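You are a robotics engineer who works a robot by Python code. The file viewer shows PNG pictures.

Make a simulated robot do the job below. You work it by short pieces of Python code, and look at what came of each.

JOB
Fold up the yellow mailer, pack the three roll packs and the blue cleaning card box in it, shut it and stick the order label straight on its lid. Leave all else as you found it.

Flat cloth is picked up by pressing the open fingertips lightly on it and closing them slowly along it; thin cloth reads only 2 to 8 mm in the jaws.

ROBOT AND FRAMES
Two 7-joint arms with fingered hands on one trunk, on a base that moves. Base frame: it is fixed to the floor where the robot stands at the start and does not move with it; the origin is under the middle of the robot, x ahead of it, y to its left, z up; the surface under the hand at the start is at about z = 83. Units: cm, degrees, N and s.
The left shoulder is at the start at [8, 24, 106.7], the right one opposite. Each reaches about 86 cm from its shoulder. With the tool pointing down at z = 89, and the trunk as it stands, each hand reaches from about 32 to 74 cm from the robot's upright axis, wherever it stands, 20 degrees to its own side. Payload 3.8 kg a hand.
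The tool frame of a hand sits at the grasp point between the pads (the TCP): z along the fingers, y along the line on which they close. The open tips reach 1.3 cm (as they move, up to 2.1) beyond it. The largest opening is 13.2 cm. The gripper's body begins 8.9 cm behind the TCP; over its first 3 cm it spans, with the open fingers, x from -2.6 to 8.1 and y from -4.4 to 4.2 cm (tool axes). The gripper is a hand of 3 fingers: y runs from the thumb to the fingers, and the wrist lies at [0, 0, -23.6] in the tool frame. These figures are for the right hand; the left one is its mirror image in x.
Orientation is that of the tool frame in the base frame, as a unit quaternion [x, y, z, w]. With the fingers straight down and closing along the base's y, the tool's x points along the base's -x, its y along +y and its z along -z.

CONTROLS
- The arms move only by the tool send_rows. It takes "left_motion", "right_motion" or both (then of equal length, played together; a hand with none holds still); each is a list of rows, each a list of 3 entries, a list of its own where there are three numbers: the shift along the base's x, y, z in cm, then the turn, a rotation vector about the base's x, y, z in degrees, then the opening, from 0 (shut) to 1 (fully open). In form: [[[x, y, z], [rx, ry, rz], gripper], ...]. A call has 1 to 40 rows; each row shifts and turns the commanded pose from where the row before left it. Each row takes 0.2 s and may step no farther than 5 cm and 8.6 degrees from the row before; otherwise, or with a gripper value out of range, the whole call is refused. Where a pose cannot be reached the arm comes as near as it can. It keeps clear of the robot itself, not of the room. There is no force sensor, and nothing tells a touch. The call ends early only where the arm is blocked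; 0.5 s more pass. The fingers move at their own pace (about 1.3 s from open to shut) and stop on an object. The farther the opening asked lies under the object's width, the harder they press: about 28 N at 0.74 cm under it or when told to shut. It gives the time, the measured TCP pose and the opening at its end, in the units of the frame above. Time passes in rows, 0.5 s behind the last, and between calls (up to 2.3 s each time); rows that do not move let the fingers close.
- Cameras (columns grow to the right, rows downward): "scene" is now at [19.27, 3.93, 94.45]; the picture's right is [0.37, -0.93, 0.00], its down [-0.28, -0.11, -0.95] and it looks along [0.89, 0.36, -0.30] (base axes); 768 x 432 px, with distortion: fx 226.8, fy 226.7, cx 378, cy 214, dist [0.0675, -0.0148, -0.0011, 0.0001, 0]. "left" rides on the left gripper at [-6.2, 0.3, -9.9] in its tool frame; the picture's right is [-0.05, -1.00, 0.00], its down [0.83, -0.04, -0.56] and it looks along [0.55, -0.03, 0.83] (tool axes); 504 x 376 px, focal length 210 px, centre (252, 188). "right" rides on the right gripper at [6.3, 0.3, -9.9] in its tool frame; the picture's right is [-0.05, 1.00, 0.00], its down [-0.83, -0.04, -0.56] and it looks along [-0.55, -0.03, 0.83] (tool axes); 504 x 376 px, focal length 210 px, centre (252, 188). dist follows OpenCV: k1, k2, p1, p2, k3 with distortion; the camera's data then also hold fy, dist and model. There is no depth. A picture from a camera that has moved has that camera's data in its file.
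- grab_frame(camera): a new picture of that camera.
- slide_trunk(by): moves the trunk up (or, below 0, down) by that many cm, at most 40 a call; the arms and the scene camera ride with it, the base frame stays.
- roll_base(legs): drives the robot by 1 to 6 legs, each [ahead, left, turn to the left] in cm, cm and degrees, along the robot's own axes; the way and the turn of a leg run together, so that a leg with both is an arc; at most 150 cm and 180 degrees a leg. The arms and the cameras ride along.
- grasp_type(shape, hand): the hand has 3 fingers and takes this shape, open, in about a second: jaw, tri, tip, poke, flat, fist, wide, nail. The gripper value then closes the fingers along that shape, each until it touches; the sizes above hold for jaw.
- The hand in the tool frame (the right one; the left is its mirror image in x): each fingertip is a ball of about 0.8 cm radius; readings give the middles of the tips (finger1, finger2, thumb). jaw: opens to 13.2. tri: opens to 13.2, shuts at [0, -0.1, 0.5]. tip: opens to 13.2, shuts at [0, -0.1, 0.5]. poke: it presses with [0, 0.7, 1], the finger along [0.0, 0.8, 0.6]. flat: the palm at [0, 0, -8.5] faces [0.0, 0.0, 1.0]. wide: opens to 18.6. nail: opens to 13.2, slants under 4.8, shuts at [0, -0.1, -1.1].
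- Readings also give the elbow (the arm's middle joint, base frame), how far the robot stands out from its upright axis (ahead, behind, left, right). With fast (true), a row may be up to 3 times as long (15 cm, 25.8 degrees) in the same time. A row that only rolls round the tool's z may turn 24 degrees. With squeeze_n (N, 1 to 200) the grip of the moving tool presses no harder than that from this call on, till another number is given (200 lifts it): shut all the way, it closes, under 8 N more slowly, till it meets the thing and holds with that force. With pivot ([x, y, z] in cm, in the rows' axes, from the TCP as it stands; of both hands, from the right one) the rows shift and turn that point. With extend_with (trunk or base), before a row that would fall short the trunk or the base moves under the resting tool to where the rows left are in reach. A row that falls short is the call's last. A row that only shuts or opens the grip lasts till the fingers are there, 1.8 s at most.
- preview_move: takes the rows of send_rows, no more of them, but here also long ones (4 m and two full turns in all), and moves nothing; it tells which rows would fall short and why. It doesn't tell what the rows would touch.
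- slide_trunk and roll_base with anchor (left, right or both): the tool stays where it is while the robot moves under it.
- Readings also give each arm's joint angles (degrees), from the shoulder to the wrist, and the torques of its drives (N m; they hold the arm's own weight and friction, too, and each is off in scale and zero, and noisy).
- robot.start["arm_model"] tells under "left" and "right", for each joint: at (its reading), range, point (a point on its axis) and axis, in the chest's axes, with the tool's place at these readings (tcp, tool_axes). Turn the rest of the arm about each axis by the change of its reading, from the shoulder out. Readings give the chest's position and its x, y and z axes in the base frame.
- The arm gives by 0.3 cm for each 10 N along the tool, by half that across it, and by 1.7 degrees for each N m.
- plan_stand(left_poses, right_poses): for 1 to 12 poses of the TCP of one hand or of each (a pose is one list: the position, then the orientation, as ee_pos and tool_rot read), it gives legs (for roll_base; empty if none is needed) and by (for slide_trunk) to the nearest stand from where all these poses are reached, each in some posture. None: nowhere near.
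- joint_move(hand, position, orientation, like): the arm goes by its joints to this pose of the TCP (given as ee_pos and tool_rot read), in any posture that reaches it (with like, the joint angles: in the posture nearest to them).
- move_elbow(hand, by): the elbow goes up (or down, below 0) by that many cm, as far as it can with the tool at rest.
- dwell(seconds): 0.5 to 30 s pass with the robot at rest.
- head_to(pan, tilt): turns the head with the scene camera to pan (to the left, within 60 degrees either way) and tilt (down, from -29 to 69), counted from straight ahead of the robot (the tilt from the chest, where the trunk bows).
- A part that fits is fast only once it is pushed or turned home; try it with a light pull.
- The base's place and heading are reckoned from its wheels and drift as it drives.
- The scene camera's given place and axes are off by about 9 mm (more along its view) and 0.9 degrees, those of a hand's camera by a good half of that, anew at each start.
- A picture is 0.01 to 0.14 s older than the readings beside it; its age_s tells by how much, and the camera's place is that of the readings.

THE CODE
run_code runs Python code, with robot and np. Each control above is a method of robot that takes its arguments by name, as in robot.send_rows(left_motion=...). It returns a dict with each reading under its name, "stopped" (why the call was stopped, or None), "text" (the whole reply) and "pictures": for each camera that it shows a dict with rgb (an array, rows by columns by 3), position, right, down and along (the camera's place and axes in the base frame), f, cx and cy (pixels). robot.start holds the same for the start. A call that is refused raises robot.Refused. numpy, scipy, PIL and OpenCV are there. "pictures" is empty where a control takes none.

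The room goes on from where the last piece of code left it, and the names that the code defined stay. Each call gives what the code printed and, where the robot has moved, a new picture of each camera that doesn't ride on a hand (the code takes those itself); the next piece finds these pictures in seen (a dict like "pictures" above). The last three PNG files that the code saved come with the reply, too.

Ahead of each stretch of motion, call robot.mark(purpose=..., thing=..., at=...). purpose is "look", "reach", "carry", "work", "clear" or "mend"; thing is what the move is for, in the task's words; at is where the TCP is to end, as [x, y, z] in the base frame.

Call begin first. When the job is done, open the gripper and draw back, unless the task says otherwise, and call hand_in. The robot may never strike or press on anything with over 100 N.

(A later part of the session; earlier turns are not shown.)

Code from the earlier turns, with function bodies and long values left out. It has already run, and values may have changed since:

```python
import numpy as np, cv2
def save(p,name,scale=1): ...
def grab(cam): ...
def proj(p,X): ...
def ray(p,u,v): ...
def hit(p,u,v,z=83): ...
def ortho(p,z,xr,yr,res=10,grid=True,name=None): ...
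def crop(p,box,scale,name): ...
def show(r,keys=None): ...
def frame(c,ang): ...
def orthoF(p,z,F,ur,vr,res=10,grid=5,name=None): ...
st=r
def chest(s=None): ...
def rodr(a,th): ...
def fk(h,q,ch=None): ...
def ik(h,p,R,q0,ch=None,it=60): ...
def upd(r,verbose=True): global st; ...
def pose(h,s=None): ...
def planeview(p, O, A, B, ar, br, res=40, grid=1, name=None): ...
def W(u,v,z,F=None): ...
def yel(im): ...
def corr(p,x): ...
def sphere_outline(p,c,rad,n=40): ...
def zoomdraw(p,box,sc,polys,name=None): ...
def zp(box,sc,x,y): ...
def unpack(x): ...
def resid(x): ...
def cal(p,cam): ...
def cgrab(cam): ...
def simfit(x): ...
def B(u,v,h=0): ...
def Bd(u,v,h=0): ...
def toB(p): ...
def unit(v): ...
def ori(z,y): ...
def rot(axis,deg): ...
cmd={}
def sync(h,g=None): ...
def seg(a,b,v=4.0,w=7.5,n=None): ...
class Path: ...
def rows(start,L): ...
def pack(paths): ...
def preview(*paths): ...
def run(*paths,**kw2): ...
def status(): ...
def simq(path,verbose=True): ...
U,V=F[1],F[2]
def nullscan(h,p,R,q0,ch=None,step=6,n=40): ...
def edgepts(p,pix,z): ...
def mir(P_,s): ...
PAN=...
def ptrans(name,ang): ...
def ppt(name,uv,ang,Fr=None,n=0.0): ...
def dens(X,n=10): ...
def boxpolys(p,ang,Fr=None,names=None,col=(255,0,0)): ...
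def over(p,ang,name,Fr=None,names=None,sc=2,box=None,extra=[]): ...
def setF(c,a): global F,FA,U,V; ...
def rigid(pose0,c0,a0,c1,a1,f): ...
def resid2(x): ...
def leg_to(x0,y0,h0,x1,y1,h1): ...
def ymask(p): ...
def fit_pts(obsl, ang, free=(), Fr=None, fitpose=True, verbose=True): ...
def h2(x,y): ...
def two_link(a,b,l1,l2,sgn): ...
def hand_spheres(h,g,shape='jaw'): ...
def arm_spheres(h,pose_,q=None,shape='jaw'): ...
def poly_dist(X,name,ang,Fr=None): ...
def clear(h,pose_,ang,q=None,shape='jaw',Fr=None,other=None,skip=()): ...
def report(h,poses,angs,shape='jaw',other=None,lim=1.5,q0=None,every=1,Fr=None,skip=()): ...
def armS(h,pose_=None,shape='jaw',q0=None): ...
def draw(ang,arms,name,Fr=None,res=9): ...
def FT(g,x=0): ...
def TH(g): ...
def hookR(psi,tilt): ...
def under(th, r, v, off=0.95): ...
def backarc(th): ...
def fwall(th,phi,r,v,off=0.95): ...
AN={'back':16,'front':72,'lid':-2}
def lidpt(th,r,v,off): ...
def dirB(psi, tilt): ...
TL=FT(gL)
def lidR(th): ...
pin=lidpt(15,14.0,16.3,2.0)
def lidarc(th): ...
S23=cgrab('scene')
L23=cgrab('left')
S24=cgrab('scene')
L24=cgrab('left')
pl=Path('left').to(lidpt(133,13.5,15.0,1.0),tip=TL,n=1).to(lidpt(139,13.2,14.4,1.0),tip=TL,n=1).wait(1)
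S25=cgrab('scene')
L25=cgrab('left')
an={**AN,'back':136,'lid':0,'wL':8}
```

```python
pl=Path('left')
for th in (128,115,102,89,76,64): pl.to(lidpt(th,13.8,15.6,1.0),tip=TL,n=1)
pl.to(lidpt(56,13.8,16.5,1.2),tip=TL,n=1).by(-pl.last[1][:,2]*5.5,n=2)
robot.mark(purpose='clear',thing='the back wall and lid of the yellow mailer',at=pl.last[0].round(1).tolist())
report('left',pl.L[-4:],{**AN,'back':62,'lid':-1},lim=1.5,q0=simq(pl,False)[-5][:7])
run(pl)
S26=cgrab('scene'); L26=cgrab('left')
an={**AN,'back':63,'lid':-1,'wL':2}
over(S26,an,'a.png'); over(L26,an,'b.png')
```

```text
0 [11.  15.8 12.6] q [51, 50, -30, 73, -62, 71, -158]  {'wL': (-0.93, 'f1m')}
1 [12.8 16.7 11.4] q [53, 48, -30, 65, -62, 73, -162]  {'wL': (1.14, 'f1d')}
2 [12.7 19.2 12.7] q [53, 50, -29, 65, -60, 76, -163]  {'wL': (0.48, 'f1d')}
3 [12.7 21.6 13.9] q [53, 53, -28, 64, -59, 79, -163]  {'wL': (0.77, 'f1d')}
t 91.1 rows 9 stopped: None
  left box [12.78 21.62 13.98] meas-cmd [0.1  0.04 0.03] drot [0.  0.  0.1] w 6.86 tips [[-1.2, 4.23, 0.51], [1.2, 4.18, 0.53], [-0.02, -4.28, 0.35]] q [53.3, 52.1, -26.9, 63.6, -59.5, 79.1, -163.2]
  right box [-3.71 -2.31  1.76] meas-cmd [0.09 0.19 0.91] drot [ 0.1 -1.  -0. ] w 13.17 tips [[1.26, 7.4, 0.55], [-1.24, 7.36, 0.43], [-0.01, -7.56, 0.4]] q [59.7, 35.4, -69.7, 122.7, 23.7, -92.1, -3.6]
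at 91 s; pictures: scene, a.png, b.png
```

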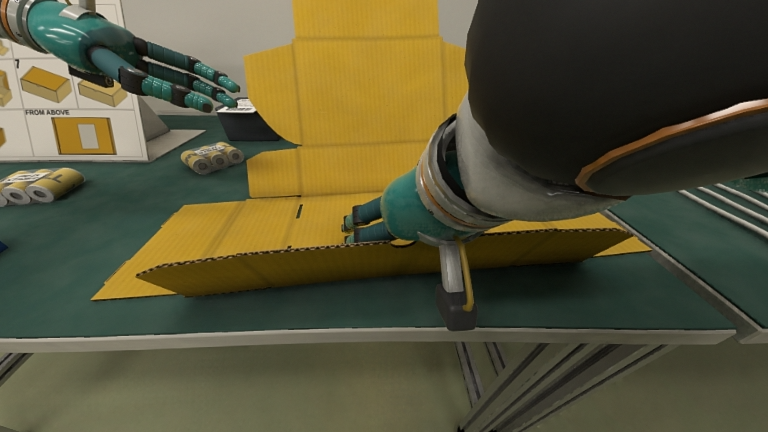

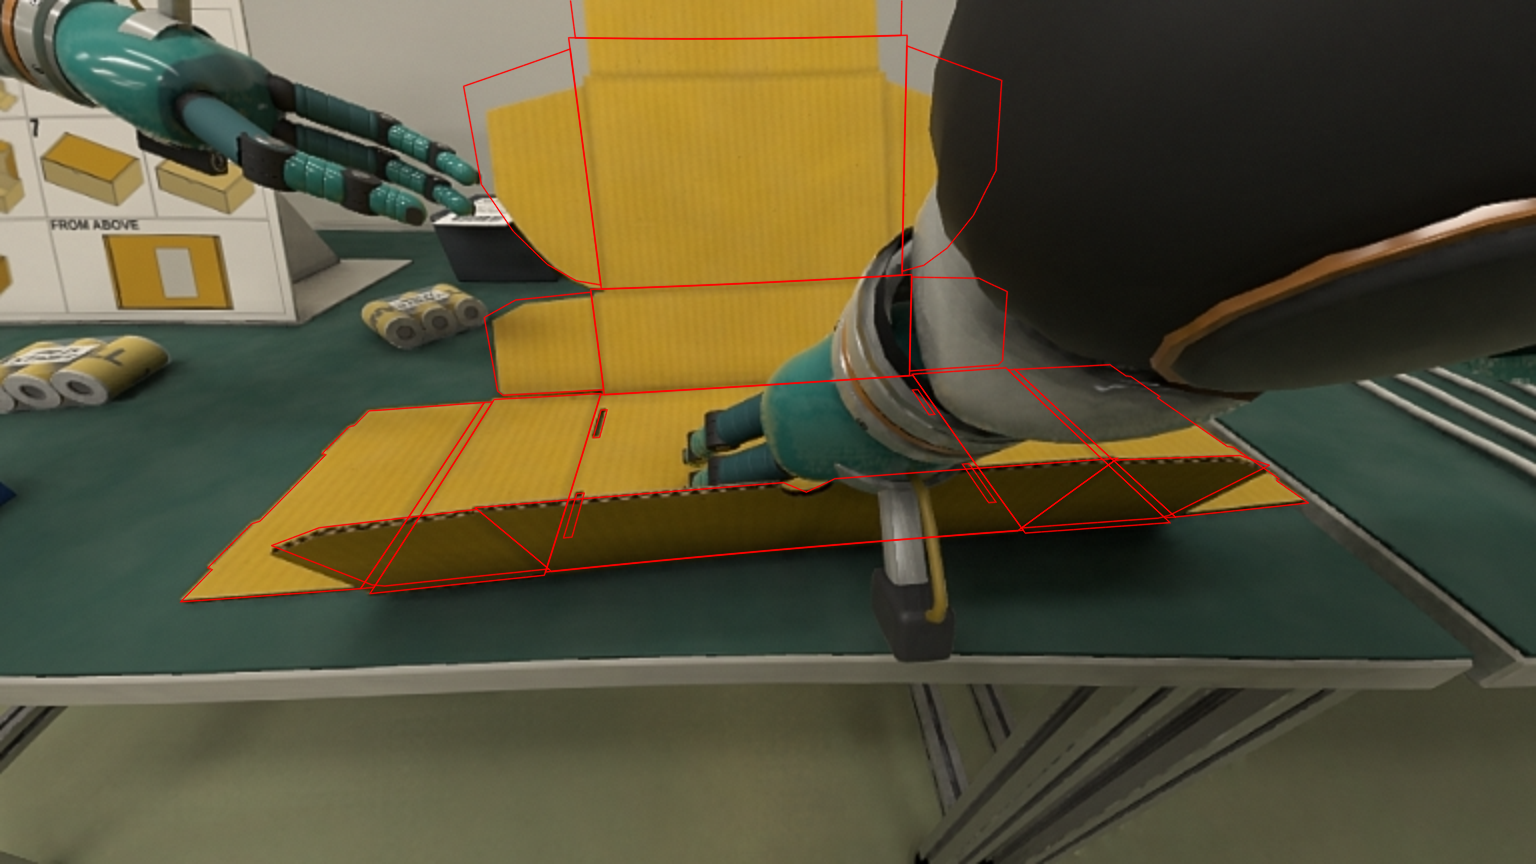

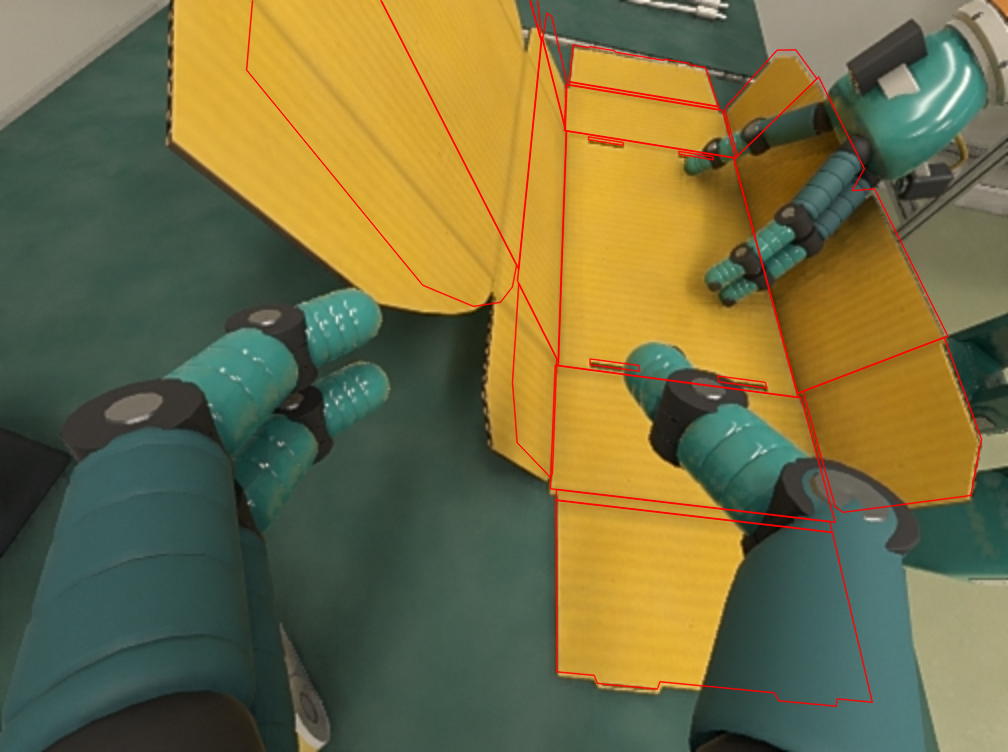

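```python
o=[(S26,'lid',(32.9,12),h2(580,78)),(S26,'wL',(29.8,19.3),h2(487,113)),(S26,'beL',(14.7,20.83),h2(493,322)),(S26,'lid',(32.9,-12),h2(888,74)),(S26,'back',(16.5,12.0),h2(604,290)),
(L26,'wL',(29.8,19.3),h2(170,145)),(L26,'beL',(14.7,20.83),h2(492,447)),(L26,'back',(16.5,12.0),h2(494,295)),(L26,'beR',(15.9,-18.4),h2(533,29)),(L26,'feL',(-14.7,20.83),h2(972,497)),(L26,'front',(-16.47,12.8),h2(946,340))]
f,a,an=fit_pts(o,{**AN,'back':54,'lid':-2,'wL':3},('back','lid','wL','front'),fitpose=False)
AN=an; over(L26,AN,'b.png'); print(AN)
```

```text
du,dv,da [0. 0. 0.] {'back': np.float64(51.5), 'lid': np.float64(2.2), 'wL': np.float64(5.2), 'front': np.float64(70.9)} res [ 2.8 -0.7  0.1 -0.1 -0.3 -1.2 -0.8 -0.6  1.1  1.6 -9.5 -4.8  0.1 -1.3
 -1.7 -9.1 -1.2 -3.7 -0.2 -0.7  1.6 -1.8]
{'back': np.float64(51.47266783091483), 'front': np.float64(70.89899535553182), 'lid': np.float64(2.1919521840975857), 'wL': np.float64(5.150952292999324)}
at 91 s; pictures: b.png
```

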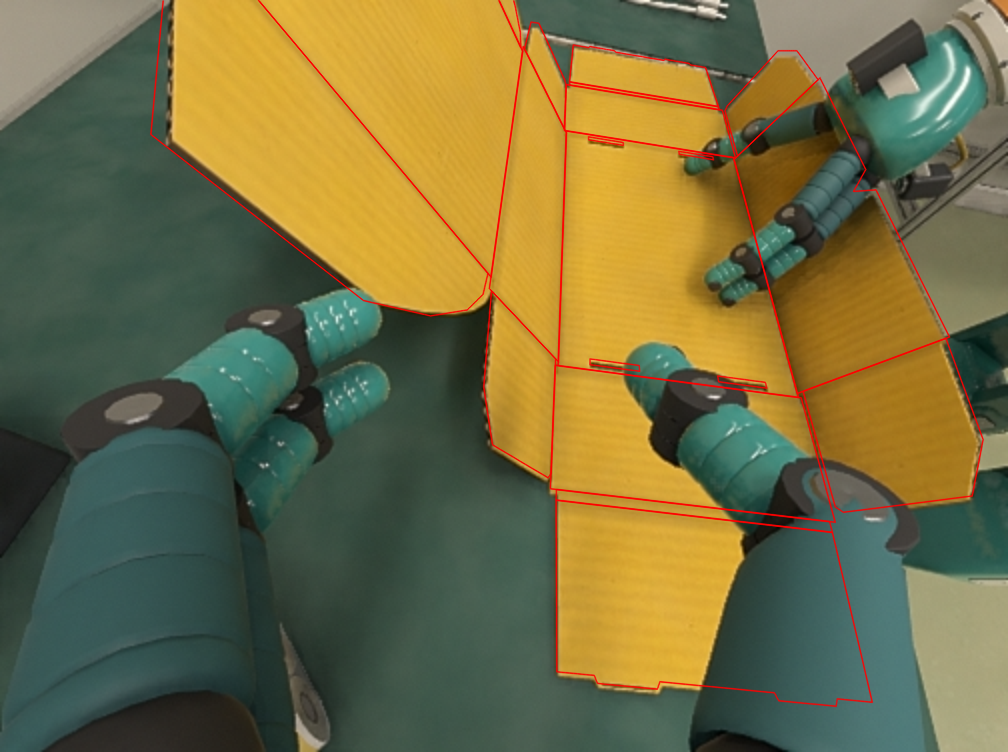

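```python
def pnormal(name,ang,Fr=None):   # toward the printed (upper, inner) face
    O=ppt(name,[[0,0],[1,0],[0,1]],ang,Fr); return np.cross(O[1]-O[0],O[2]-O[0])
def touch(h,p,R,g,name,ang,n,gap=0.0,only=None,far=5.0,shape='jaw'):
    # slide the hand along -n, from outside, till it touches the panel
    c,r_,tag=hand_spheres(h,g,shape)
    if only: k=[i for i,t in enumerate(tag) if t.startswith(only)]; c=c[k]; r_=r_[k]
    X=c@R.T; s=far
    for i in range(60):
        d_=(poly_dist(X+p+s*n,name,ang)-r_).min()-gap
        if d_<0.01 or s<-3: break
        s-=max(d_,0.01)
    return p+s*n
def earpath(h,name,wall,th0,dth,gams,a,b,Rf,g,tip,base,only):
    s=1 if name.endswith('L') else -1; su=-1 if wall=='front' else 1; P_=[];A_=[]
    for ga in gams:
        an={**base,wall:th0+dth*np.cos(np.radians(ga))*min(1,max(ga,0)/15),name:ga}
        R=Rf(ga); X=ppt(name,(su*(8.33+a),s*(12.8+b)),an)[0]; n=-pnormal(name,an)
        P_.append((touch(h,X-R@tip,R,g,name,an,n,only=only),R,g)); A_.append(an)
    return P_,A_
gE=0.3
RE=ori(dirB(-90,62),U)
gams=np.linspace(0,145,10)
Pb,Ab=earpath('left','beL','back',52,14,gams,3.0,6.3,lambda ga:RE,gE,FT(gE),AN,('f1','f2'))
HR=armS('right')
q=report('left',Pb,Ab,other=HR,lim=1.5)
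AN2={**AN,'beL':75}
Pf,Af=earpath('left','feL','front',71,5,np.linspace(0,138,10),4.0,6.3,lambda ga:RE,gE,TH(gE),AN2,('th',))
q=report('left',Pf,Af,other=HR,lim=1.5,q0=q)
print([clear('right',cmd['right'],a)['feL'] for a in Af[-3:]])
```

```text
0 [ 8.7 19.5  1.8] q [37, 35, -8, 67, -83, 84, -169] IKERR 1.6 {'beL': (0.0, 'f1d'), 'oL': (0.53, 'thd'), 'sL': (1.3, 'thd'), 'table': (-0.31, 'f2d')}
1 [ 6.6 19.7  3.3] q [35, 37, -6, 73, -82, 84, -168]  {'beL': (-0.0, 'f1d'), 'oL': (1.14, 'f2d'), 'table': (1.17, 'f2d')}
2 [ 5.1 19.5  4. ] q [32, 37, -6, 78, -81, 84, -166]  {'beL': (0.0, 'f1d')}
3 [ 3.9 18.8  4.8] q [30, 38, -5, 83, -82, 83, -162]  {'beL': (-0.0, 'f1d')}
4 [ 2.9 17.6  5.6] q [29, 37, -6, 88, -82, 82, -159]  {'beL': (0.0, 'f1d')}
5 [ 2.4 15.9  6.4] q [29, 37, -7, 91, -83, 81, -156]  {'beL': (0.0, 'f1d')}
6 [ 2.5 14.   6.9] q [31, 36, -8, 92, -85, 79, -154]  {'beL': (-0.0, 'f1d')}
7 [ 3. 12.  7.] q [32, 34, -10, 91, -87, 78, -152]  {'beL': (0.0, 'f1d')}
8 [ 3.9 10.1  6.6] q [35, 32, -11, 89, -88, 77, -153]  {'beL': (0.0, 'f2d')}
9 [4.7 8.9 6. ] q [36, 30, -12, 86, -89, 76, -153]  {'beL': (-0.0, 'f2d')}
0 [-7.8 19.5  3.9] q [10, 41, -2, 108, -81, 78, -157]  {'feL': (0.0, 'thd')}
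1 [-5.8 19.5  4.5] q [13, 41, -2, 105, -81, 79, -157]  {'feL': (-0.0, 'thd')}
2 [-4.3 19.1  4.9] q [16, 41, -3, 103, -81, 79, -157]  {'feL': (0.0, 'thd')}
3 [-2.9 18.3  5.3] q [19, 40, -4, 101, -81, 79, -156]  {'feL': (-0.0, 'thd')}
4 [-1.8 17.1  5.7] q [22, 39, -5, 99, -82, 79, -155]  {'feL': (0.0, 'thd'), 'beL': (1.38, 'f1d')}
5 [-1.1 15.7  6. ] q [24, 38, -7, 99, -83, 78, -154]  {'feL': (0.0, 'thd'), 'beL': (0.52, 'f1d')}
6 [-0.8 14.   6.3] q [25, 37, -8, 99, -85, 77, -152]  {'feL': (0.0, 'thd'), 'beL': (-0.71, 'f2d')}
7 [-1.  12.3  6.4] q [26, 36, -10, 100, -87, 76, -150]  {'feL': (-0.0, 'thd'), 'beL': (-0.94, 'f2m')}
8 [-1.5 10.7  6.3] q [26, 35, -11, 102, -88, 75, -148]  {'feL': (0.0, 'thd'), 'beL': (-0.88, 'f2p')}
9 [-2.4  9.2  6. ] q [25, 33, -13, 104, -90, 73, -146]  {'feL': (0.0, 'thd'), 'beL': (0.22, 'f2p')}
[(5.11, 'f2d'), (3.15, 'f2d'), (1.37, 'f2d')]
at 91 s; pictures: none, as the robot has not moved
```

```python
gE=0.25
RE=ori(dirB(-80,58),Bd(1,0.17,0))
Pb,Ab=earpath('left','beL','back',52,14,np.linspace(0,145,10),3.9,6.4,lambda ga:RE,gE,FT(gE),AN,('f1','f2'))
p0=Pb[0][0]+Bd(1.0,0,-0.1)
pl=Path('left').curve([B(12.5,26,12),p0+Bd(-0.5,6,2),p0+Bd(0,3.5,0.3)],R=RE,g=gE,v=3).to(p0,n=2); n0=len(pl.L)
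pl.L+=Pb[1:]
print(toB(Pb[0][0]+RE@FT(gE)))
q=report('left',pl.L,[AN]*n0+Ab[1:],other=HR,lim=1.5)
preview(pl)
```

```text
[12.0080997  19.2         2.29396386]
0 [12.4 23.6 12.3] q [50, 54, -26, 64, -60, 78, -165]  {}
1 [11.8 24.5  9.9] q [47, 54, -26, 66, -60, 76, -167]  {}
2 [11.1 24.7  7.4] q [44, 54, -26, 68, -61, 73, -168]  {}
3 [10.6 24.2  4.9] q [41, 53, -26, 70, -63, 69, -168]  {}
4 [10.5 22.7  2.8] q [40, 52, -28, 72, -66, 64, -167]  {'beL': (1.08, 'thd'), 'sL': (1.46, 'thd'), 'iL': (1.46, 'thd'), 'table': (0.68, 'f2d'), 'packA': (1.18, 'f2p')}
5 [10.5 20.9  2.6] q [40, 50, -29, 73, -67, 63, -166]  {'beL': (0.71, 'thd'), 'oL': (1.31, 'thd'), 'table': (0.53, 'f2d'), 'packA': (1.42, 'f2p')}
6 [10.5 19.2  2.5] q [41, 49, -30, 74, -68, 61, -164]  {'beL': (0.62, 'thd'), 'oL': (1.16, 'thd'), 'table': (0.38, 'f2d')}
7 [ 7.1 19.4  4.2] q [36, 54, -28, 86, -68, 58, -158]  {'beL': (-0.0, 'f1d')}
8 [ 5.7 19.1  4.9] q [34, 56, -28, 90, -69, 56, -156]  {'beL': (0.0, 'f1d')}
9 [ 4.5 18.4  5.6] q [33, 57, -28, 95, -70, 55, -153]  {'beL': (-0.0, 'f1d')}
10 [ 3.6 17.2  6.4] q [33, 58, -29, 98, -71, 53, -149]  {'beL': (0.0, 'f1d')}
11 [ 3.2 15.5  7.2] q [34, 58, -30, 101, -73, 51, -146]  {'beL': (0.0, 'f1d')}
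12 [ 3.2 13.6  7.6] q [36, 57, -32, 102, -76, 50, -142]  {'beL': (-0.0, 'f1d')}
13 [ 3.8 11.6  7.7] q [39, 55, -34, 101, -78, 49, -139]  {'beL': (0.0, 'f1d')}
14 [4.8 9.6 7.3] q [41, 52, -36, 98, -80, 49, -138]  {'beL': (0.0, 'f1d')}
15 [5.7 8.3 6.6] q [43, 49, -37, 95, -81, 49, -139]  {'beL': (-0.0, 'f2d')}
16 rows: every row is in reach
left fingertips at the last pose, as now bent (base frame): [[41.8, 5.5, 90.3], [41.3, 6.7, 88.3], [33.7, 2.8, 89.4]]
at 91 s; pictures: scene
```

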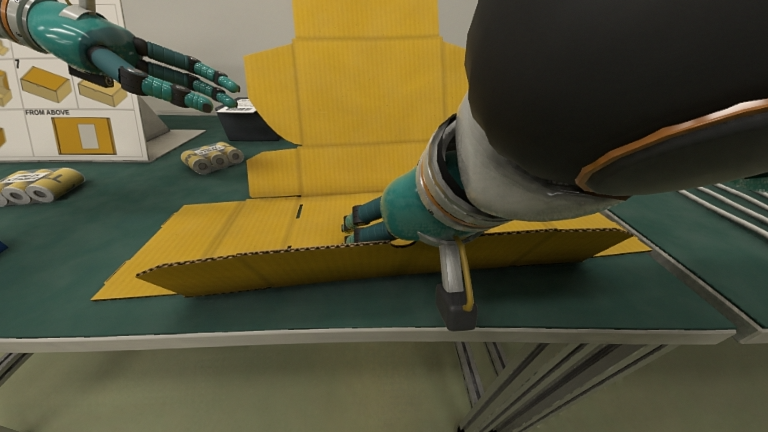

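```python
full=list(pl.L)
pa=Path('left'); pa.L=full[:n0]
robot.mark(purpose='reach',thing='the rear left ear of the yellow mailer',at=pa.last[0].round(1).tolist())
run(pa)
L27=cgrab('left'); over(L27,AN,'a.png')
```

```text
t 93.2 rows 7 stopped: None
  left box [10.58 19.3   2.52] meas-cmd [0.11 0.11 0.07] drot [-0.1  0.2 -0.2] w 3.22 tips [[-1.26, 2.42, 0.46], [1.24, 2.33, 0.56], [-0.06, -2.46, 0.39]] q [41.1, 49.0, -29.4, 73.5, -68.2, 61.6, -163.9]
  right box [-3.71 -2.28  1.75] meas-cmd [0.09 0.22 0.9 ] drot [ 0.1 -1.  -0. ] w 13.15 tips [[1.26, 7.4, 0.55], [-1.24, 7.36, 0.43], [-0.01, -7.56, 0.4]] q [59.7, 35.3, -69.7, 122.6, 23.6, -92.1, -3.6]
at 93 s; pictures: scene, a.png
```

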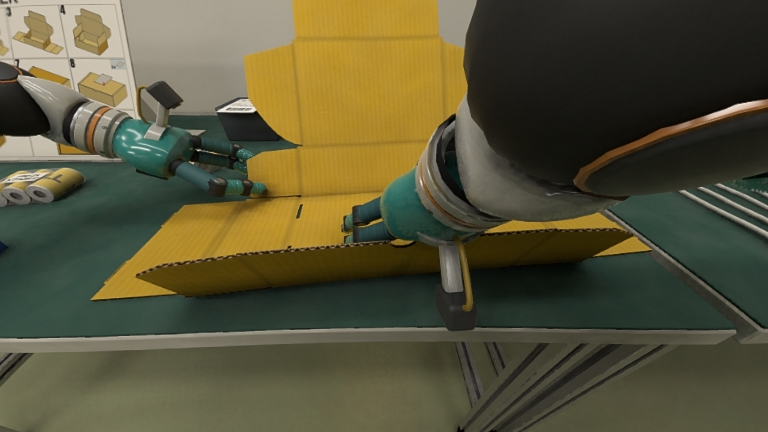

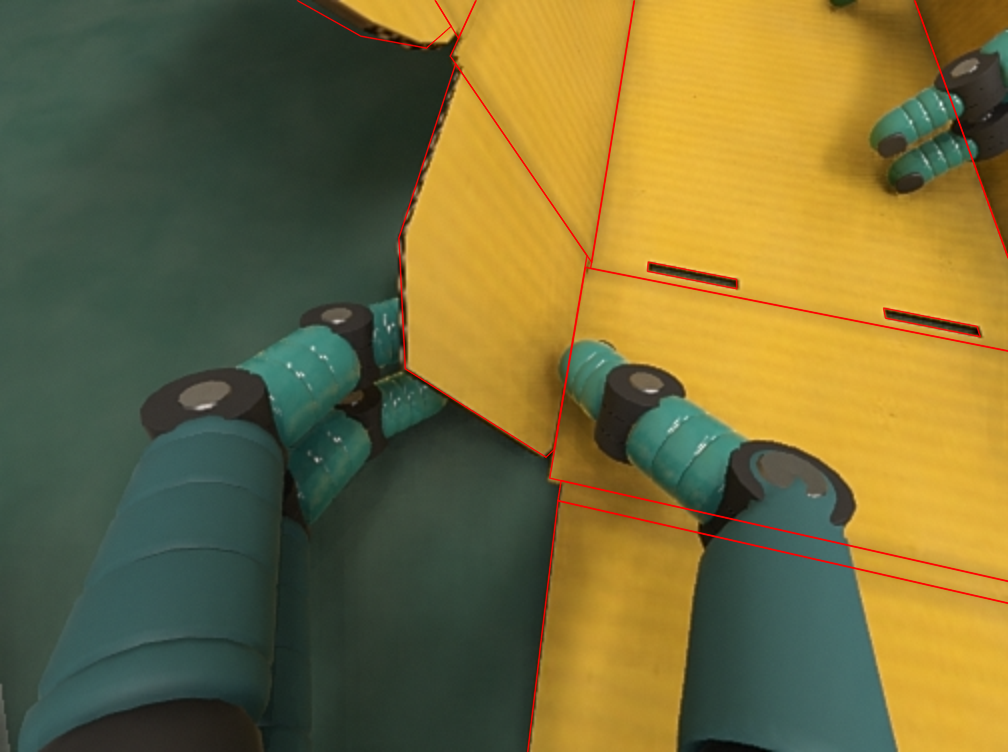

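```python
pa=Path('left').to(full[n0][0],n=2); pa.L+=full[n0+1:n0+6]
robot.mark(purpose='work',thing='the rear left ear of the yellow mailer',at=full[-1][0].round(1).tolist())
run(pa)
L28=cgrab('left'); S28=cgrab('scene'); over(L28,Ab[6],'a.png'); over(S28,Ab[6],'b.png',box=(100,0,500,300),sc=3); print(Ab[6])
```

```text
t 95.1 rows 7 stopped: None
  left box [ 3.39 13.55  7.66] meas-cmd [ 0.15 -0.06  0.01] drot [-0.2 -0.   0.1] w 3.22 tips [[-1.25, 2.36, 0.5], [1.24, 2.33, 0.56], [-0.02, -2.57, 0.43]] q [37.0, 57.4, -32.4, 101.6, -75.2, 49.6, -142.0]
  right box [-3.71 -2.28  1.76] meas-cmd [0.09 0.22 0.91] drot [ 0.2 -1.   0.1] w 13.15 tips [[1.26, 7.4, 0.55], [-1.24, 7.36, 0.43], [-0.01, -7.56, 0.4]] q [59.9, 35.4, -69.6, 122.9, 23.7, -92.3, -3.6]
{'back': np.float64(50.37469920224678), 'front': np.float64(70.89899535553182), 'lid': np.float64(2.1919521840975857), 'wL': np.float64(5.150952292999324), 'beL': np.float64(96.66666666666666)}
at 95 s; pictures: scene, a.png, b.png
```

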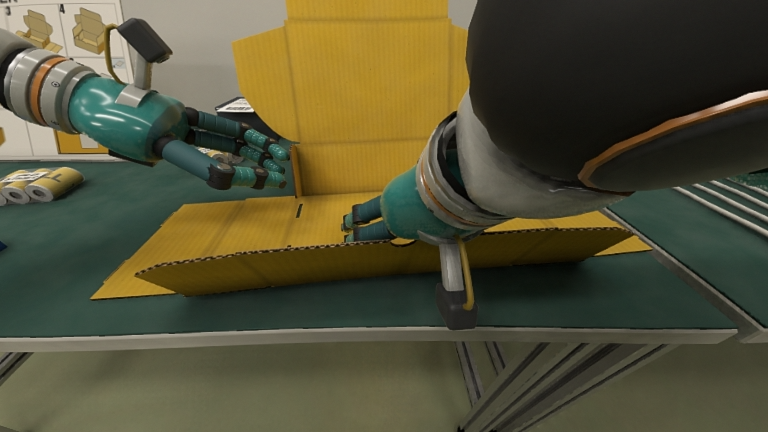

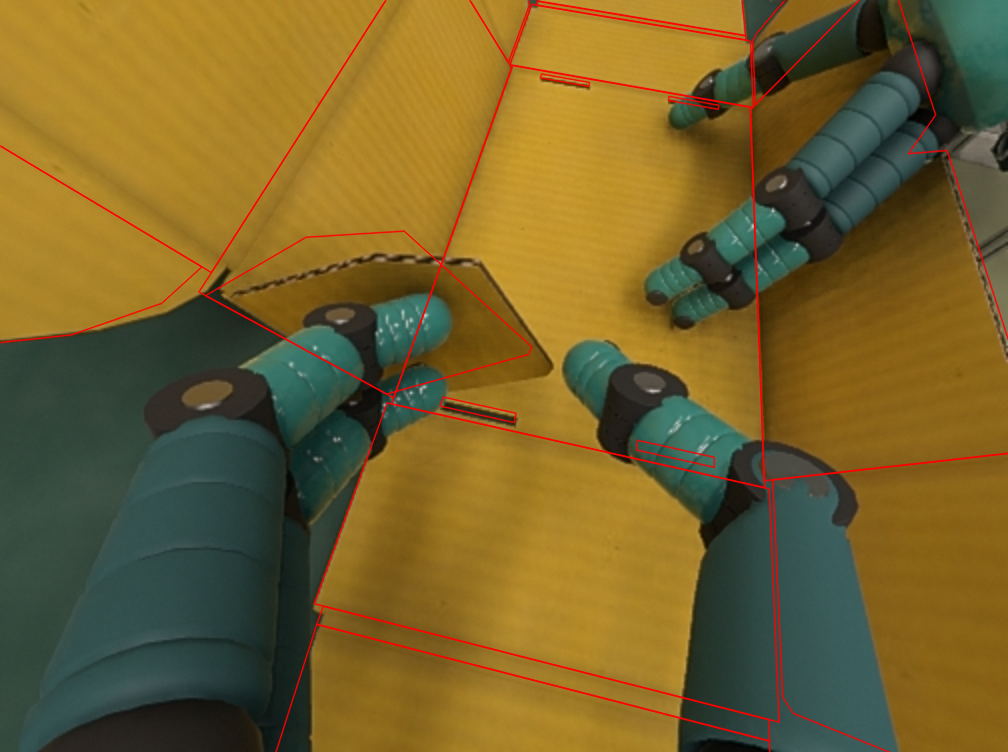

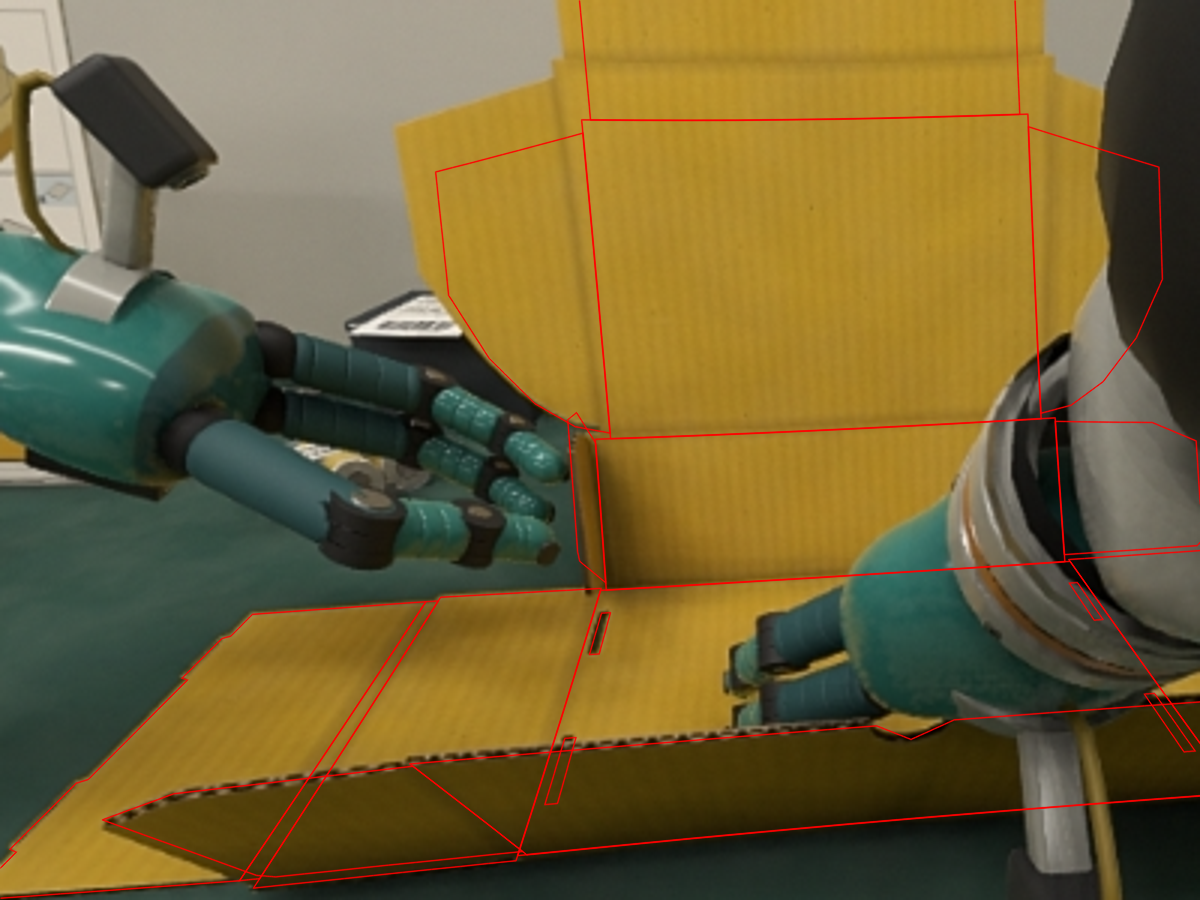

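```python
status()
S29=cgrab('scene'); L29=cgrab('left')
print(AN)
import inspect
```

```text
left box [ 3.39 13.55  7.66] meas-cmd [ 0.15 -0.06  0.01] drot [-0.2 -0.   0.1] w 3.22 tips [[-1.25, 2.36, 0.5], [1.24, 2.33, 0.56], [-0.02, -2.57, 0.43]] q [37.0, 57.4, -32.4, 101.6, -75.2, 49.6, -142.0]
  right box [-3.71 -2.28  1.76] meas-cmd [0.09 0.22 0.91] drot [ 0.2 -1.   0.1] w 13.15 tips [[1.26, 7.4, 0.55], [-1.24, 7.36, 0.43], [-0.01, -7.56, 0.4]] q [59.9, 35.4, -69.6, 122.9, 23.7, -92.3, -3.6]
{'back': np.float64(51.47266783091483), 'front': np.float64(70.89899535553182), 'lid': np.float64(2.1919521840975857), 'wL': np.float64(5.150952292999324)}
at 95 s; pictures: none, as the robot has not moved
```

```python
a={**AN,'back':60,'beL':95}
over(L29,a,'l.png'); over(S29,a,'s.png')
print(len(full),n0)
for ps in full[n0+4:]: print(toB(ps[0]).round(2))
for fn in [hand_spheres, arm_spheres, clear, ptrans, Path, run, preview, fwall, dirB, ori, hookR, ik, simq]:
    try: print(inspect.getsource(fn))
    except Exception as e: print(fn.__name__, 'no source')
print(PAN)
```

```text
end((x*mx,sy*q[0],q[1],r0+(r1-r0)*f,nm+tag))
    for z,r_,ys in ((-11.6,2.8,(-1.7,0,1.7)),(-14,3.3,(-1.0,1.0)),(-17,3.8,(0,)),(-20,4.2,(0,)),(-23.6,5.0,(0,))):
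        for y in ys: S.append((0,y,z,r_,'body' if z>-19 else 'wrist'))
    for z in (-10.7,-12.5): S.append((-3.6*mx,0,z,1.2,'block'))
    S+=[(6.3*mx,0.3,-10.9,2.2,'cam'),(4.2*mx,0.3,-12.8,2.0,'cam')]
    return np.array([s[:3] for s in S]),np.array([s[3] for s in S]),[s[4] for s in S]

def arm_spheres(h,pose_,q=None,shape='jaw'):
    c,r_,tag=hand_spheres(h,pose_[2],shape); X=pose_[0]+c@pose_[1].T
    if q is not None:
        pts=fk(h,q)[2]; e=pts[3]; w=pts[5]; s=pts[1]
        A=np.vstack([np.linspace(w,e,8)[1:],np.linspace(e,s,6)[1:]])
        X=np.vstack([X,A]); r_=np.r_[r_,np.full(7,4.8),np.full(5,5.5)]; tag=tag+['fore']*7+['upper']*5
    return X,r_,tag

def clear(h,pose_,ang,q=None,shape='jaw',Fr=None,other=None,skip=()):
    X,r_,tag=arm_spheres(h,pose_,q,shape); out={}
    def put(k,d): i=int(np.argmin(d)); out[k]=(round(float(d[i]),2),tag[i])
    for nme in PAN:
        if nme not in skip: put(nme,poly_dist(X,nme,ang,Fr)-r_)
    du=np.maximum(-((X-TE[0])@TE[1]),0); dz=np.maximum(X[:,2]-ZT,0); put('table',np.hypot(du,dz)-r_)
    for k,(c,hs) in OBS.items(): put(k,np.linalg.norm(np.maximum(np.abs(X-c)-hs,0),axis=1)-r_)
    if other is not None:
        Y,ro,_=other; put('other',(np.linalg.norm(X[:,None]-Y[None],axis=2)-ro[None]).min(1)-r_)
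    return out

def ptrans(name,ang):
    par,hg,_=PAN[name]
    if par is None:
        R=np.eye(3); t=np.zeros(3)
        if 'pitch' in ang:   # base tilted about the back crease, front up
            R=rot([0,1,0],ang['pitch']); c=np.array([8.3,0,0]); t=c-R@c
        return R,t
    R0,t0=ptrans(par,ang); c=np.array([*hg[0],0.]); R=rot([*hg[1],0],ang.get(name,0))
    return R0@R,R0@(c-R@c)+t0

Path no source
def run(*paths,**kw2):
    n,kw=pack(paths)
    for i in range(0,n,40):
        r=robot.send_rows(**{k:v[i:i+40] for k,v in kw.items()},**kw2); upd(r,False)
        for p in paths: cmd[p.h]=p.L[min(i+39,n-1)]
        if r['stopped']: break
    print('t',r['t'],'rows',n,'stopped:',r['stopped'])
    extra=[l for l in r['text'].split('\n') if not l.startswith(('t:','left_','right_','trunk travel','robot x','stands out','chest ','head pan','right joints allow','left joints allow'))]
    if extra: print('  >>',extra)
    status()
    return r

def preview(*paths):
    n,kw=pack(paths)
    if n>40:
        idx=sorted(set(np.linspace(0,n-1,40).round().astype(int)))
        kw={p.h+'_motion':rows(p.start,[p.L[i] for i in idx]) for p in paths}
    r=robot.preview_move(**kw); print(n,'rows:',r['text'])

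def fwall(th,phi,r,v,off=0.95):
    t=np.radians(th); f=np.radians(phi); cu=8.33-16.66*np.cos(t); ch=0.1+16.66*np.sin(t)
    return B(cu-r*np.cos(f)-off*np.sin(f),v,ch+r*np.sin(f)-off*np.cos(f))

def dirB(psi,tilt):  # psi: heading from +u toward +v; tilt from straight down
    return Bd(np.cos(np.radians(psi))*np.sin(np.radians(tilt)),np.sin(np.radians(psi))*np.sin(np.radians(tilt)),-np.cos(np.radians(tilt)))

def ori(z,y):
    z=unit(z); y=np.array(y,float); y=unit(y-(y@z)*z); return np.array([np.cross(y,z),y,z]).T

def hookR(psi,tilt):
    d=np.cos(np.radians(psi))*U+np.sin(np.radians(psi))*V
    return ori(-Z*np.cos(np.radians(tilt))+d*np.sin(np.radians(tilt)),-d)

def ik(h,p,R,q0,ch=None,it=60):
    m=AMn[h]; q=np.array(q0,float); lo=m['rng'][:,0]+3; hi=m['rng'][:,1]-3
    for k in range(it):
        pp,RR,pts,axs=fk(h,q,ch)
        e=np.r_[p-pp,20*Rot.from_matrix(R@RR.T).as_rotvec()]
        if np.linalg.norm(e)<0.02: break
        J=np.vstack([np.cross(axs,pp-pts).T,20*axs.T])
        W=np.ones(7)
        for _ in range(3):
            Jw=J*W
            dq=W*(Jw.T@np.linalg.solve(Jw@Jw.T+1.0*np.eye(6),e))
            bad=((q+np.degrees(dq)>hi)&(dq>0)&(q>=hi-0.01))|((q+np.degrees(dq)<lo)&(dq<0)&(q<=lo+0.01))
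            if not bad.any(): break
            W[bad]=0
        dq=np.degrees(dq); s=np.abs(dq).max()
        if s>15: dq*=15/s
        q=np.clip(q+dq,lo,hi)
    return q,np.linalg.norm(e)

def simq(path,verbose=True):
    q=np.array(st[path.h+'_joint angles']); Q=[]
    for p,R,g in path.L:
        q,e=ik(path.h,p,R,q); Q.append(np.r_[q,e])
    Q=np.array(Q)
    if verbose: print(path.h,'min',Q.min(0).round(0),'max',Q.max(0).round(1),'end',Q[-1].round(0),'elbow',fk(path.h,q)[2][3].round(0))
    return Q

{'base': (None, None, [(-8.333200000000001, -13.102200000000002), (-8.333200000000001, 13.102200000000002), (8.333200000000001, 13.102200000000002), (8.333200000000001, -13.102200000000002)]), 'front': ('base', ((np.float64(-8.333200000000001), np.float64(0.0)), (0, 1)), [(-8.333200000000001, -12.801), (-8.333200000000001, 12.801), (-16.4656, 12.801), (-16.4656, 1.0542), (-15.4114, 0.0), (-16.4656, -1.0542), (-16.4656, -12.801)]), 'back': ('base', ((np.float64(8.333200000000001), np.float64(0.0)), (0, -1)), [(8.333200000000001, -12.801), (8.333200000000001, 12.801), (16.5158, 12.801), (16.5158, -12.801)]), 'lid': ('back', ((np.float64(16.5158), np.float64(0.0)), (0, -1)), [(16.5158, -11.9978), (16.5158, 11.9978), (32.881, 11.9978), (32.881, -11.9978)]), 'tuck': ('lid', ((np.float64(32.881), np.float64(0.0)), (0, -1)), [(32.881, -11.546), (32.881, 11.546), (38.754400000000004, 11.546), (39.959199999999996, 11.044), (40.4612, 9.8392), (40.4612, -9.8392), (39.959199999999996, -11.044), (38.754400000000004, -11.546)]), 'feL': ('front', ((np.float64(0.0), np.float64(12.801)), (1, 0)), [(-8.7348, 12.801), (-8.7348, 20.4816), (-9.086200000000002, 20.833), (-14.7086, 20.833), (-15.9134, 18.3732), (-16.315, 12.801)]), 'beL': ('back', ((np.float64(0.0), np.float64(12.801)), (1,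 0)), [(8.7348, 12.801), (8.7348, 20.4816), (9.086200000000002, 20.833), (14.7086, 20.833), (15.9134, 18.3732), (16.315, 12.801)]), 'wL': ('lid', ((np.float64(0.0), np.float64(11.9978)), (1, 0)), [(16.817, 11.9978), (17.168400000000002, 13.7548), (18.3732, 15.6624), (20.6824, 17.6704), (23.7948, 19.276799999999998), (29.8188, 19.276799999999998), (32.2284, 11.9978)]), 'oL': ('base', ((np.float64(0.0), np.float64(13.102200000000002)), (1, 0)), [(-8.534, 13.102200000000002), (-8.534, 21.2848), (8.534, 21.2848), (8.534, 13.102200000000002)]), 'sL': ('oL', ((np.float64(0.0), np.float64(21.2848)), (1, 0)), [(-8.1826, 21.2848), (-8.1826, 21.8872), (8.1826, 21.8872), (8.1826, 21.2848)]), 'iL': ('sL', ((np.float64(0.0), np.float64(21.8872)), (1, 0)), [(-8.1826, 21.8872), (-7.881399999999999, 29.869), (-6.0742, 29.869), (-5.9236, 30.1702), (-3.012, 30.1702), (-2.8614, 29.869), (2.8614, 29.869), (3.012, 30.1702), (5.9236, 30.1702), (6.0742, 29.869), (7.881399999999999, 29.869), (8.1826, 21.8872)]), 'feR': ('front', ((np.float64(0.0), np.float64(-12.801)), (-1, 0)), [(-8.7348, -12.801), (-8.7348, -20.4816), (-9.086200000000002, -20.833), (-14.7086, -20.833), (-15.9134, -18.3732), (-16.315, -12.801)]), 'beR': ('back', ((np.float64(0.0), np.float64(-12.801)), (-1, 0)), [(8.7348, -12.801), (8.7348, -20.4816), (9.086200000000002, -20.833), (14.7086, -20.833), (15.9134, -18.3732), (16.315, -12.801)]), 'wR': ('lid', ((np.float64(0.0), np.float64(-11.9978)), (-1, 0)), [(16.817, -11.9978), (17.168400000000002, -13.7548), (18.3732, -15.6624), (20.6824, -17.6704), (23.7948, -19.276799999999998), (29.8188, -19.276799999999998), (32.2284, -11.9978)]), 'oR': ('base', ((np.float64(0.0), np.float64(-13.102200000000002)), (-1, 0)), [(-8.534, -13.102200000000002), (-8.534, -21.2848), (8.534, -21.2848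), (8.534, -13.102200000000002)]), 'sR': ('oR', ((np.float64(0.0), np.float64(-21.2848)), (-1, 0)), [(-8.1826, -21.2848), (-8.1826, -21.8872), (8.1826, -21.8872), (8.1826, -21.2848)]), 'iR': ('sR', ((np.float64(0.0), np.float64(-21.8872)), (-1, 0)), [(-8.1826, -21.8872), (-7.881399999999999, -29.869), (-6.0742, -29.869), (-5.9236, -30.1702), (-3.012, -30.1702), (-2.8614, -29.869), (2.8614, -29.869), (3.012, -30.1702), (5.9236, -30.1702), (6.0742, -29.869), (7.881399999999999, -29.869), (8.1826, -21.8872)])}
at 95 s; pictures: l.png, s.png
```

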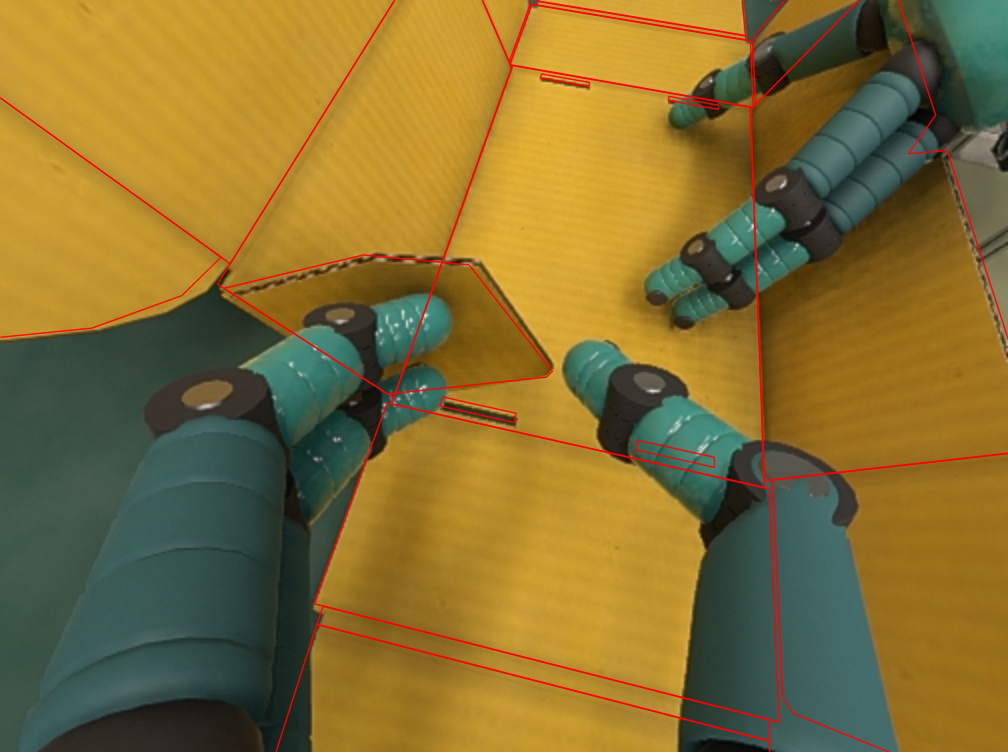

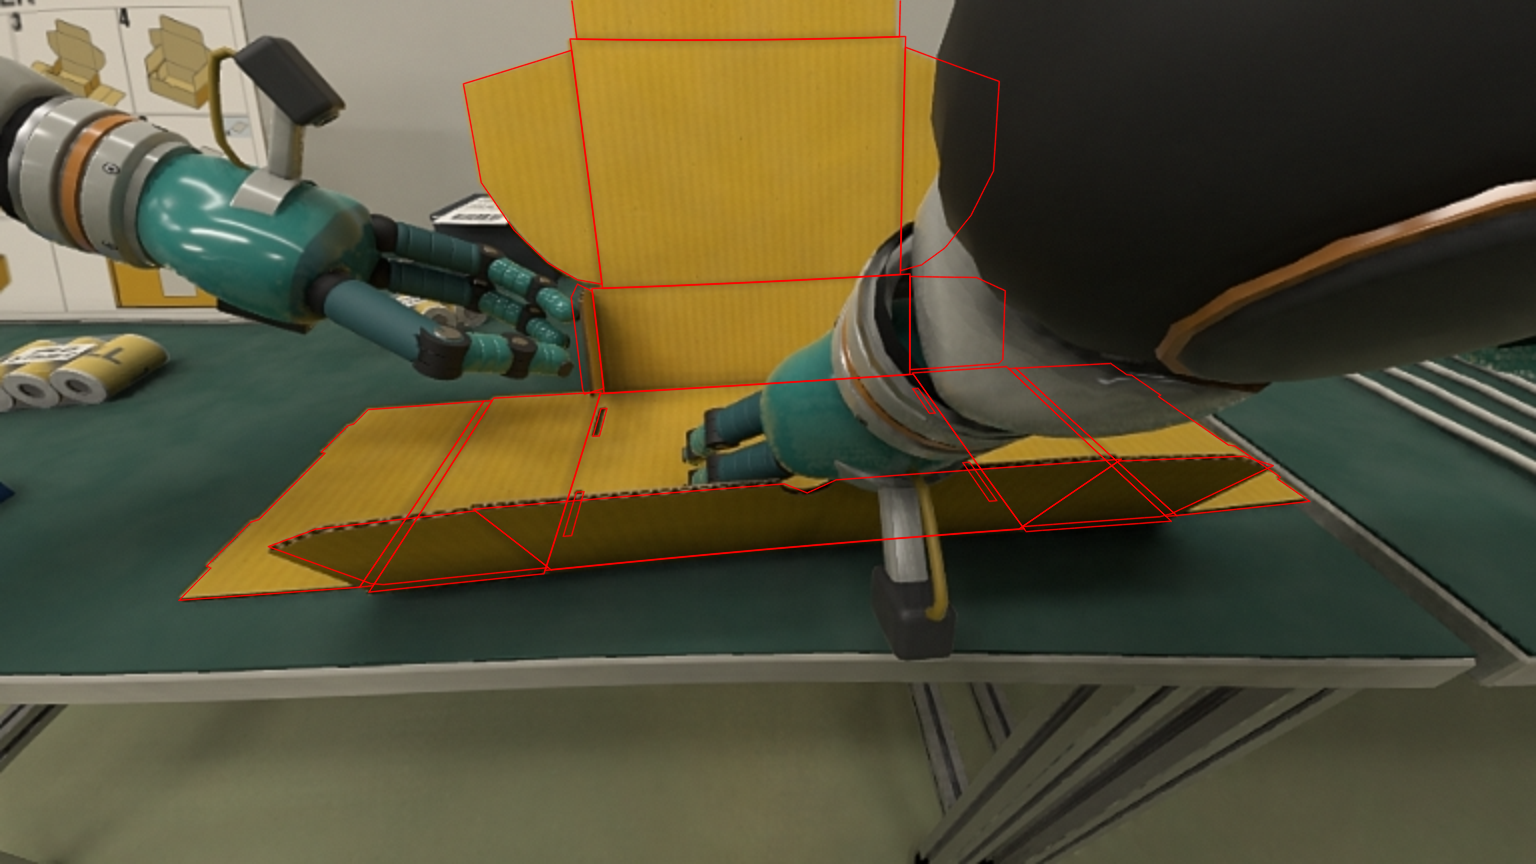

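```python
print(cmd['left'][2], toB(cmd['left'][0]))
for ps in full[n0+5:]: print(toB(ps[0]).round(2))
for w in (50,55,60):
    P_,A_=earpath('left','beL','back',w,0,[95,110,125,140,150],4.6,4.6,lambda g:RE,gE,FT(gE,0),AN,None)
    print(w,[toB(p[0]).round(1).tolist() for p in P_])
c,r_,tag=hand_spheres('left',gE,'jaw'); print(list(zip(c.round(1).tolist(),r_.round(1),tag)))
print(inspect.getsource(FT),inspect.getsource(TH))
```

```text
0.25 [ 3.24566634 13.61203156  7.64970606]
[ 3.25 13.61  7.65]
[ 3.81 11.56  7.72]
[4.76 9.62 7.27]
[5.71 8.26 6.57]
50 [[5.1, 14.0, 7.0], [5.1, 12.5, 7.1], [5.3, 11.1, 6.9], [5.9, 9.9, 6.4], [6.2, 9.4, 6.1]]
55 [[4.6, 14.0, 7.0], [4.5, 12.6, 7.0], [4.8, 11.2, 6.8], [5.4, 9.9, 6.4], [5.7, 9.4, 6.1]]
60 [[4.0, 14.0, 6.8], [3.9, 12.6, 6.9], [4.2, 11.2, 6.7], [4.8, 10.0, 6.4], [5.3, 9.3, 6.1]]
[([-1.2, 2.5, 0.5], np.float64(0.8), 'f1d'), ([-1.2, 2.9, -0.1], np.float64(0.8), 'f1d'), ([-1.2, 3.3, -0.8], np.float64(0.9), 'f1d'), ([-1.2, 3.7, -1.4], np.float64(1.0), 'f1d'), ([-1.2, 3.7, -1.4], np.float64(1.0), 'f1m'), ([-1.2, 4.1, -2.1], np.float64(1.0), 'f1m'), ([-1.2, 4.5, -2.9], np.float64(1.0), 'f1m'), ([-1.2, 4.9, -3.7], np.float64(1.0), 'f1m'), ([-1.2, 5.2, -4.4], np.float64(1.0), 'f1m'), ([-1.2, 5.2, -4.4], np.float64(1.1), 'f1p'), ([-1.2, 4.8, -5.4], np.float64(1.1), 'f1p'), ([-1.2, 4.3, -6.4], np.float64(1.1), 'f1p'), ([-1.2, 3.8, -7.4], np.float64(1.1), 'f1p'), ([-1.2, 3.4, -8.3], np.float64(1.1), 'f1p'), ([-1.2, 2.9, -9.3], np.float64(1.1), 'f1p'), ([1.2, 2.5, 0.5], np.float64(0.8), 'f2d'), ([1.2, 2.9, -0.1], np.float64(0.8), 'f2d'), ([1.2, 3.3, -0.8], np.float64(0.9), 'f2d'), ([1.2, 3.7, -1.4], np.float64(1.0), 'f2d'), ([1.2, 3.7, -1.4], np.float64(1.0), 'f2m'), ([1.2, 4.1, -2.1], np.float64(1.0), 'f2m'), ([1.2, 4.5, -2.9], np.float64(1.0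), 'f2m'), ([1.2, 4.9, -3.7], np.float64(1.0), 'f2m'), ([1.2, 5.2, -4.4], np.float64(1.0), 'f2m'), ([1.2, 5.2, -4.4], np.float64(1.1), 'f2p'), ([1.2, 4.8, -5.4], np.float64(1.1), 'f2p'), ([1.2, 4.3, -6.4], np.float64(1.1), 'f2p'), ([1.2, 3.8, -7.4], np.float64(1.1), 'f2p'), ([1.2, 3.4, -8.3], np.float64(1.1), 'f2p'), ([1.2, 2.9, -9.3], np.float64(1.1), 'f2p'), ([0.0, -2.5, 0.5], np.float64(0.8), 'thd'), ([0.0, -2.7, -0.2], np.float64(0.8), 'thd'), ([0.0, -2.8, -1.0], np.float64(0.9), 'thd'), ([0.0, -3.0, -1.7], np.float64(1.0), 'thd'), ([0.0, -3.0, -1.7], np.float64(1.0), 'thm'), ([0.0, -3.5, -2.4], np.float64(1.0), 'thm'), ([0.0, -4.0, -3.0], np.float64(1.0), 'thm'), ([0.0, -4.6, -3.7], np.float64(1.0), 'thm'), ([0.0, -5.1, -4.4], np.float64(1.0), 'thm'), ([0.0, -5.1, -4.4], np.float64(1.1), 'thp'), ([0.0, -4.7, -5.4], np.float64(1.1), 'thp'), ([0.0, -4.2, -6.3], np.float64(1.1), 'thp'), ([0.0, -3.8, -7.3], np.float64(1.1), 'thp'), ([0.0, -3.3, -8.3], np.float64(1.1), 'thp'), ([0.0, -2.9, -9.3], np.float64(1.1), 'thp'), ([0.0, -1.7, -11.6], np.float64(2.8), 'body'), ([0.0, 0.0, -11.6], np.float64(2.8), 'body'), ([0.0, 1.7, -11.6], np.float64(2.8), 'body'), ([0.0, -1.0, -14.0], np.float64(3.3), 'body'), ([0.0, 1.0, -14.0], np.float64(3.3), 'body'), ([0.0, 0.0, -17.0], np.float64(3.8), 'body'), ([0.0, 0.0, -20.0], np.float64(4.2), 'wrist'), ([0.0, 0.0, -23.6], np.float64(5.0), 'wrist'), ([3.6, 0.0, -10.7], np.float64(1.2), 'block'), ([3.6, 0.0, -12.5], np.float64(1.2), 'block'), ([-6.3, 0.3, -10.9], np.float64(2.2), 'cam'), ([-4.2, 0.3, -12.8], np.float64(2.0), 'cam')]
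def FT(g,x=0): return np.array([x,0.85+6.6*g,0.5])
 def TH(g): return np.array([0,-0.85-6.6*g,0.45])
at 95 s; pictures: none, as the robot has not moved
```

```python
robot.mark(purpose='work',thing='rear-left ear of the yellow mailer',at=B(5.7,8.3,6.1).tolist())
pl=Path('left')
for q_ in [(3.85,11.56,7.3),(4.76,9.62,6.8),(5.7,8.26,6.1)]: pl.to(B(*q_),RE,gE,n=1)
run(pl)
L30=cgrab('left'); S30=cgrab('scene')
a={**AN,'back':52,'beL':145}
over(L30,a,'l.png'); over(S30,a,'s.png')
```

```text
t 96.2 rows 3 stopped: None
  left box [5.9  8.33 6.13] meas-cmd [0.2  0.07 0.03] drot [-0.2  0.  -0. ] w 3.34 tips [[-1.2, 2.55, 0.58], [1.24, 2.33, 0.56], [-0.02, -2.57, 0.43]] q [43.6, 49.3, -37.8, 94.8, -80.6, 48.3, -139.4]
  right box [-3.68 -2.27  1.84] meas-cmd [0.12 0.23 0.99] drot [ 0.2 -1.   0.1] w 13.18 tips [[1.26, 7.4, 0.55], [-1.24, 7.36, 0.43], [-0.01, -7.56, 0.4]] q [59.9, 35.4, -69.6, 122.9, 23.6, -92.2, -3.6]
at 96 s; pictures: scene, l.png, s.png
```

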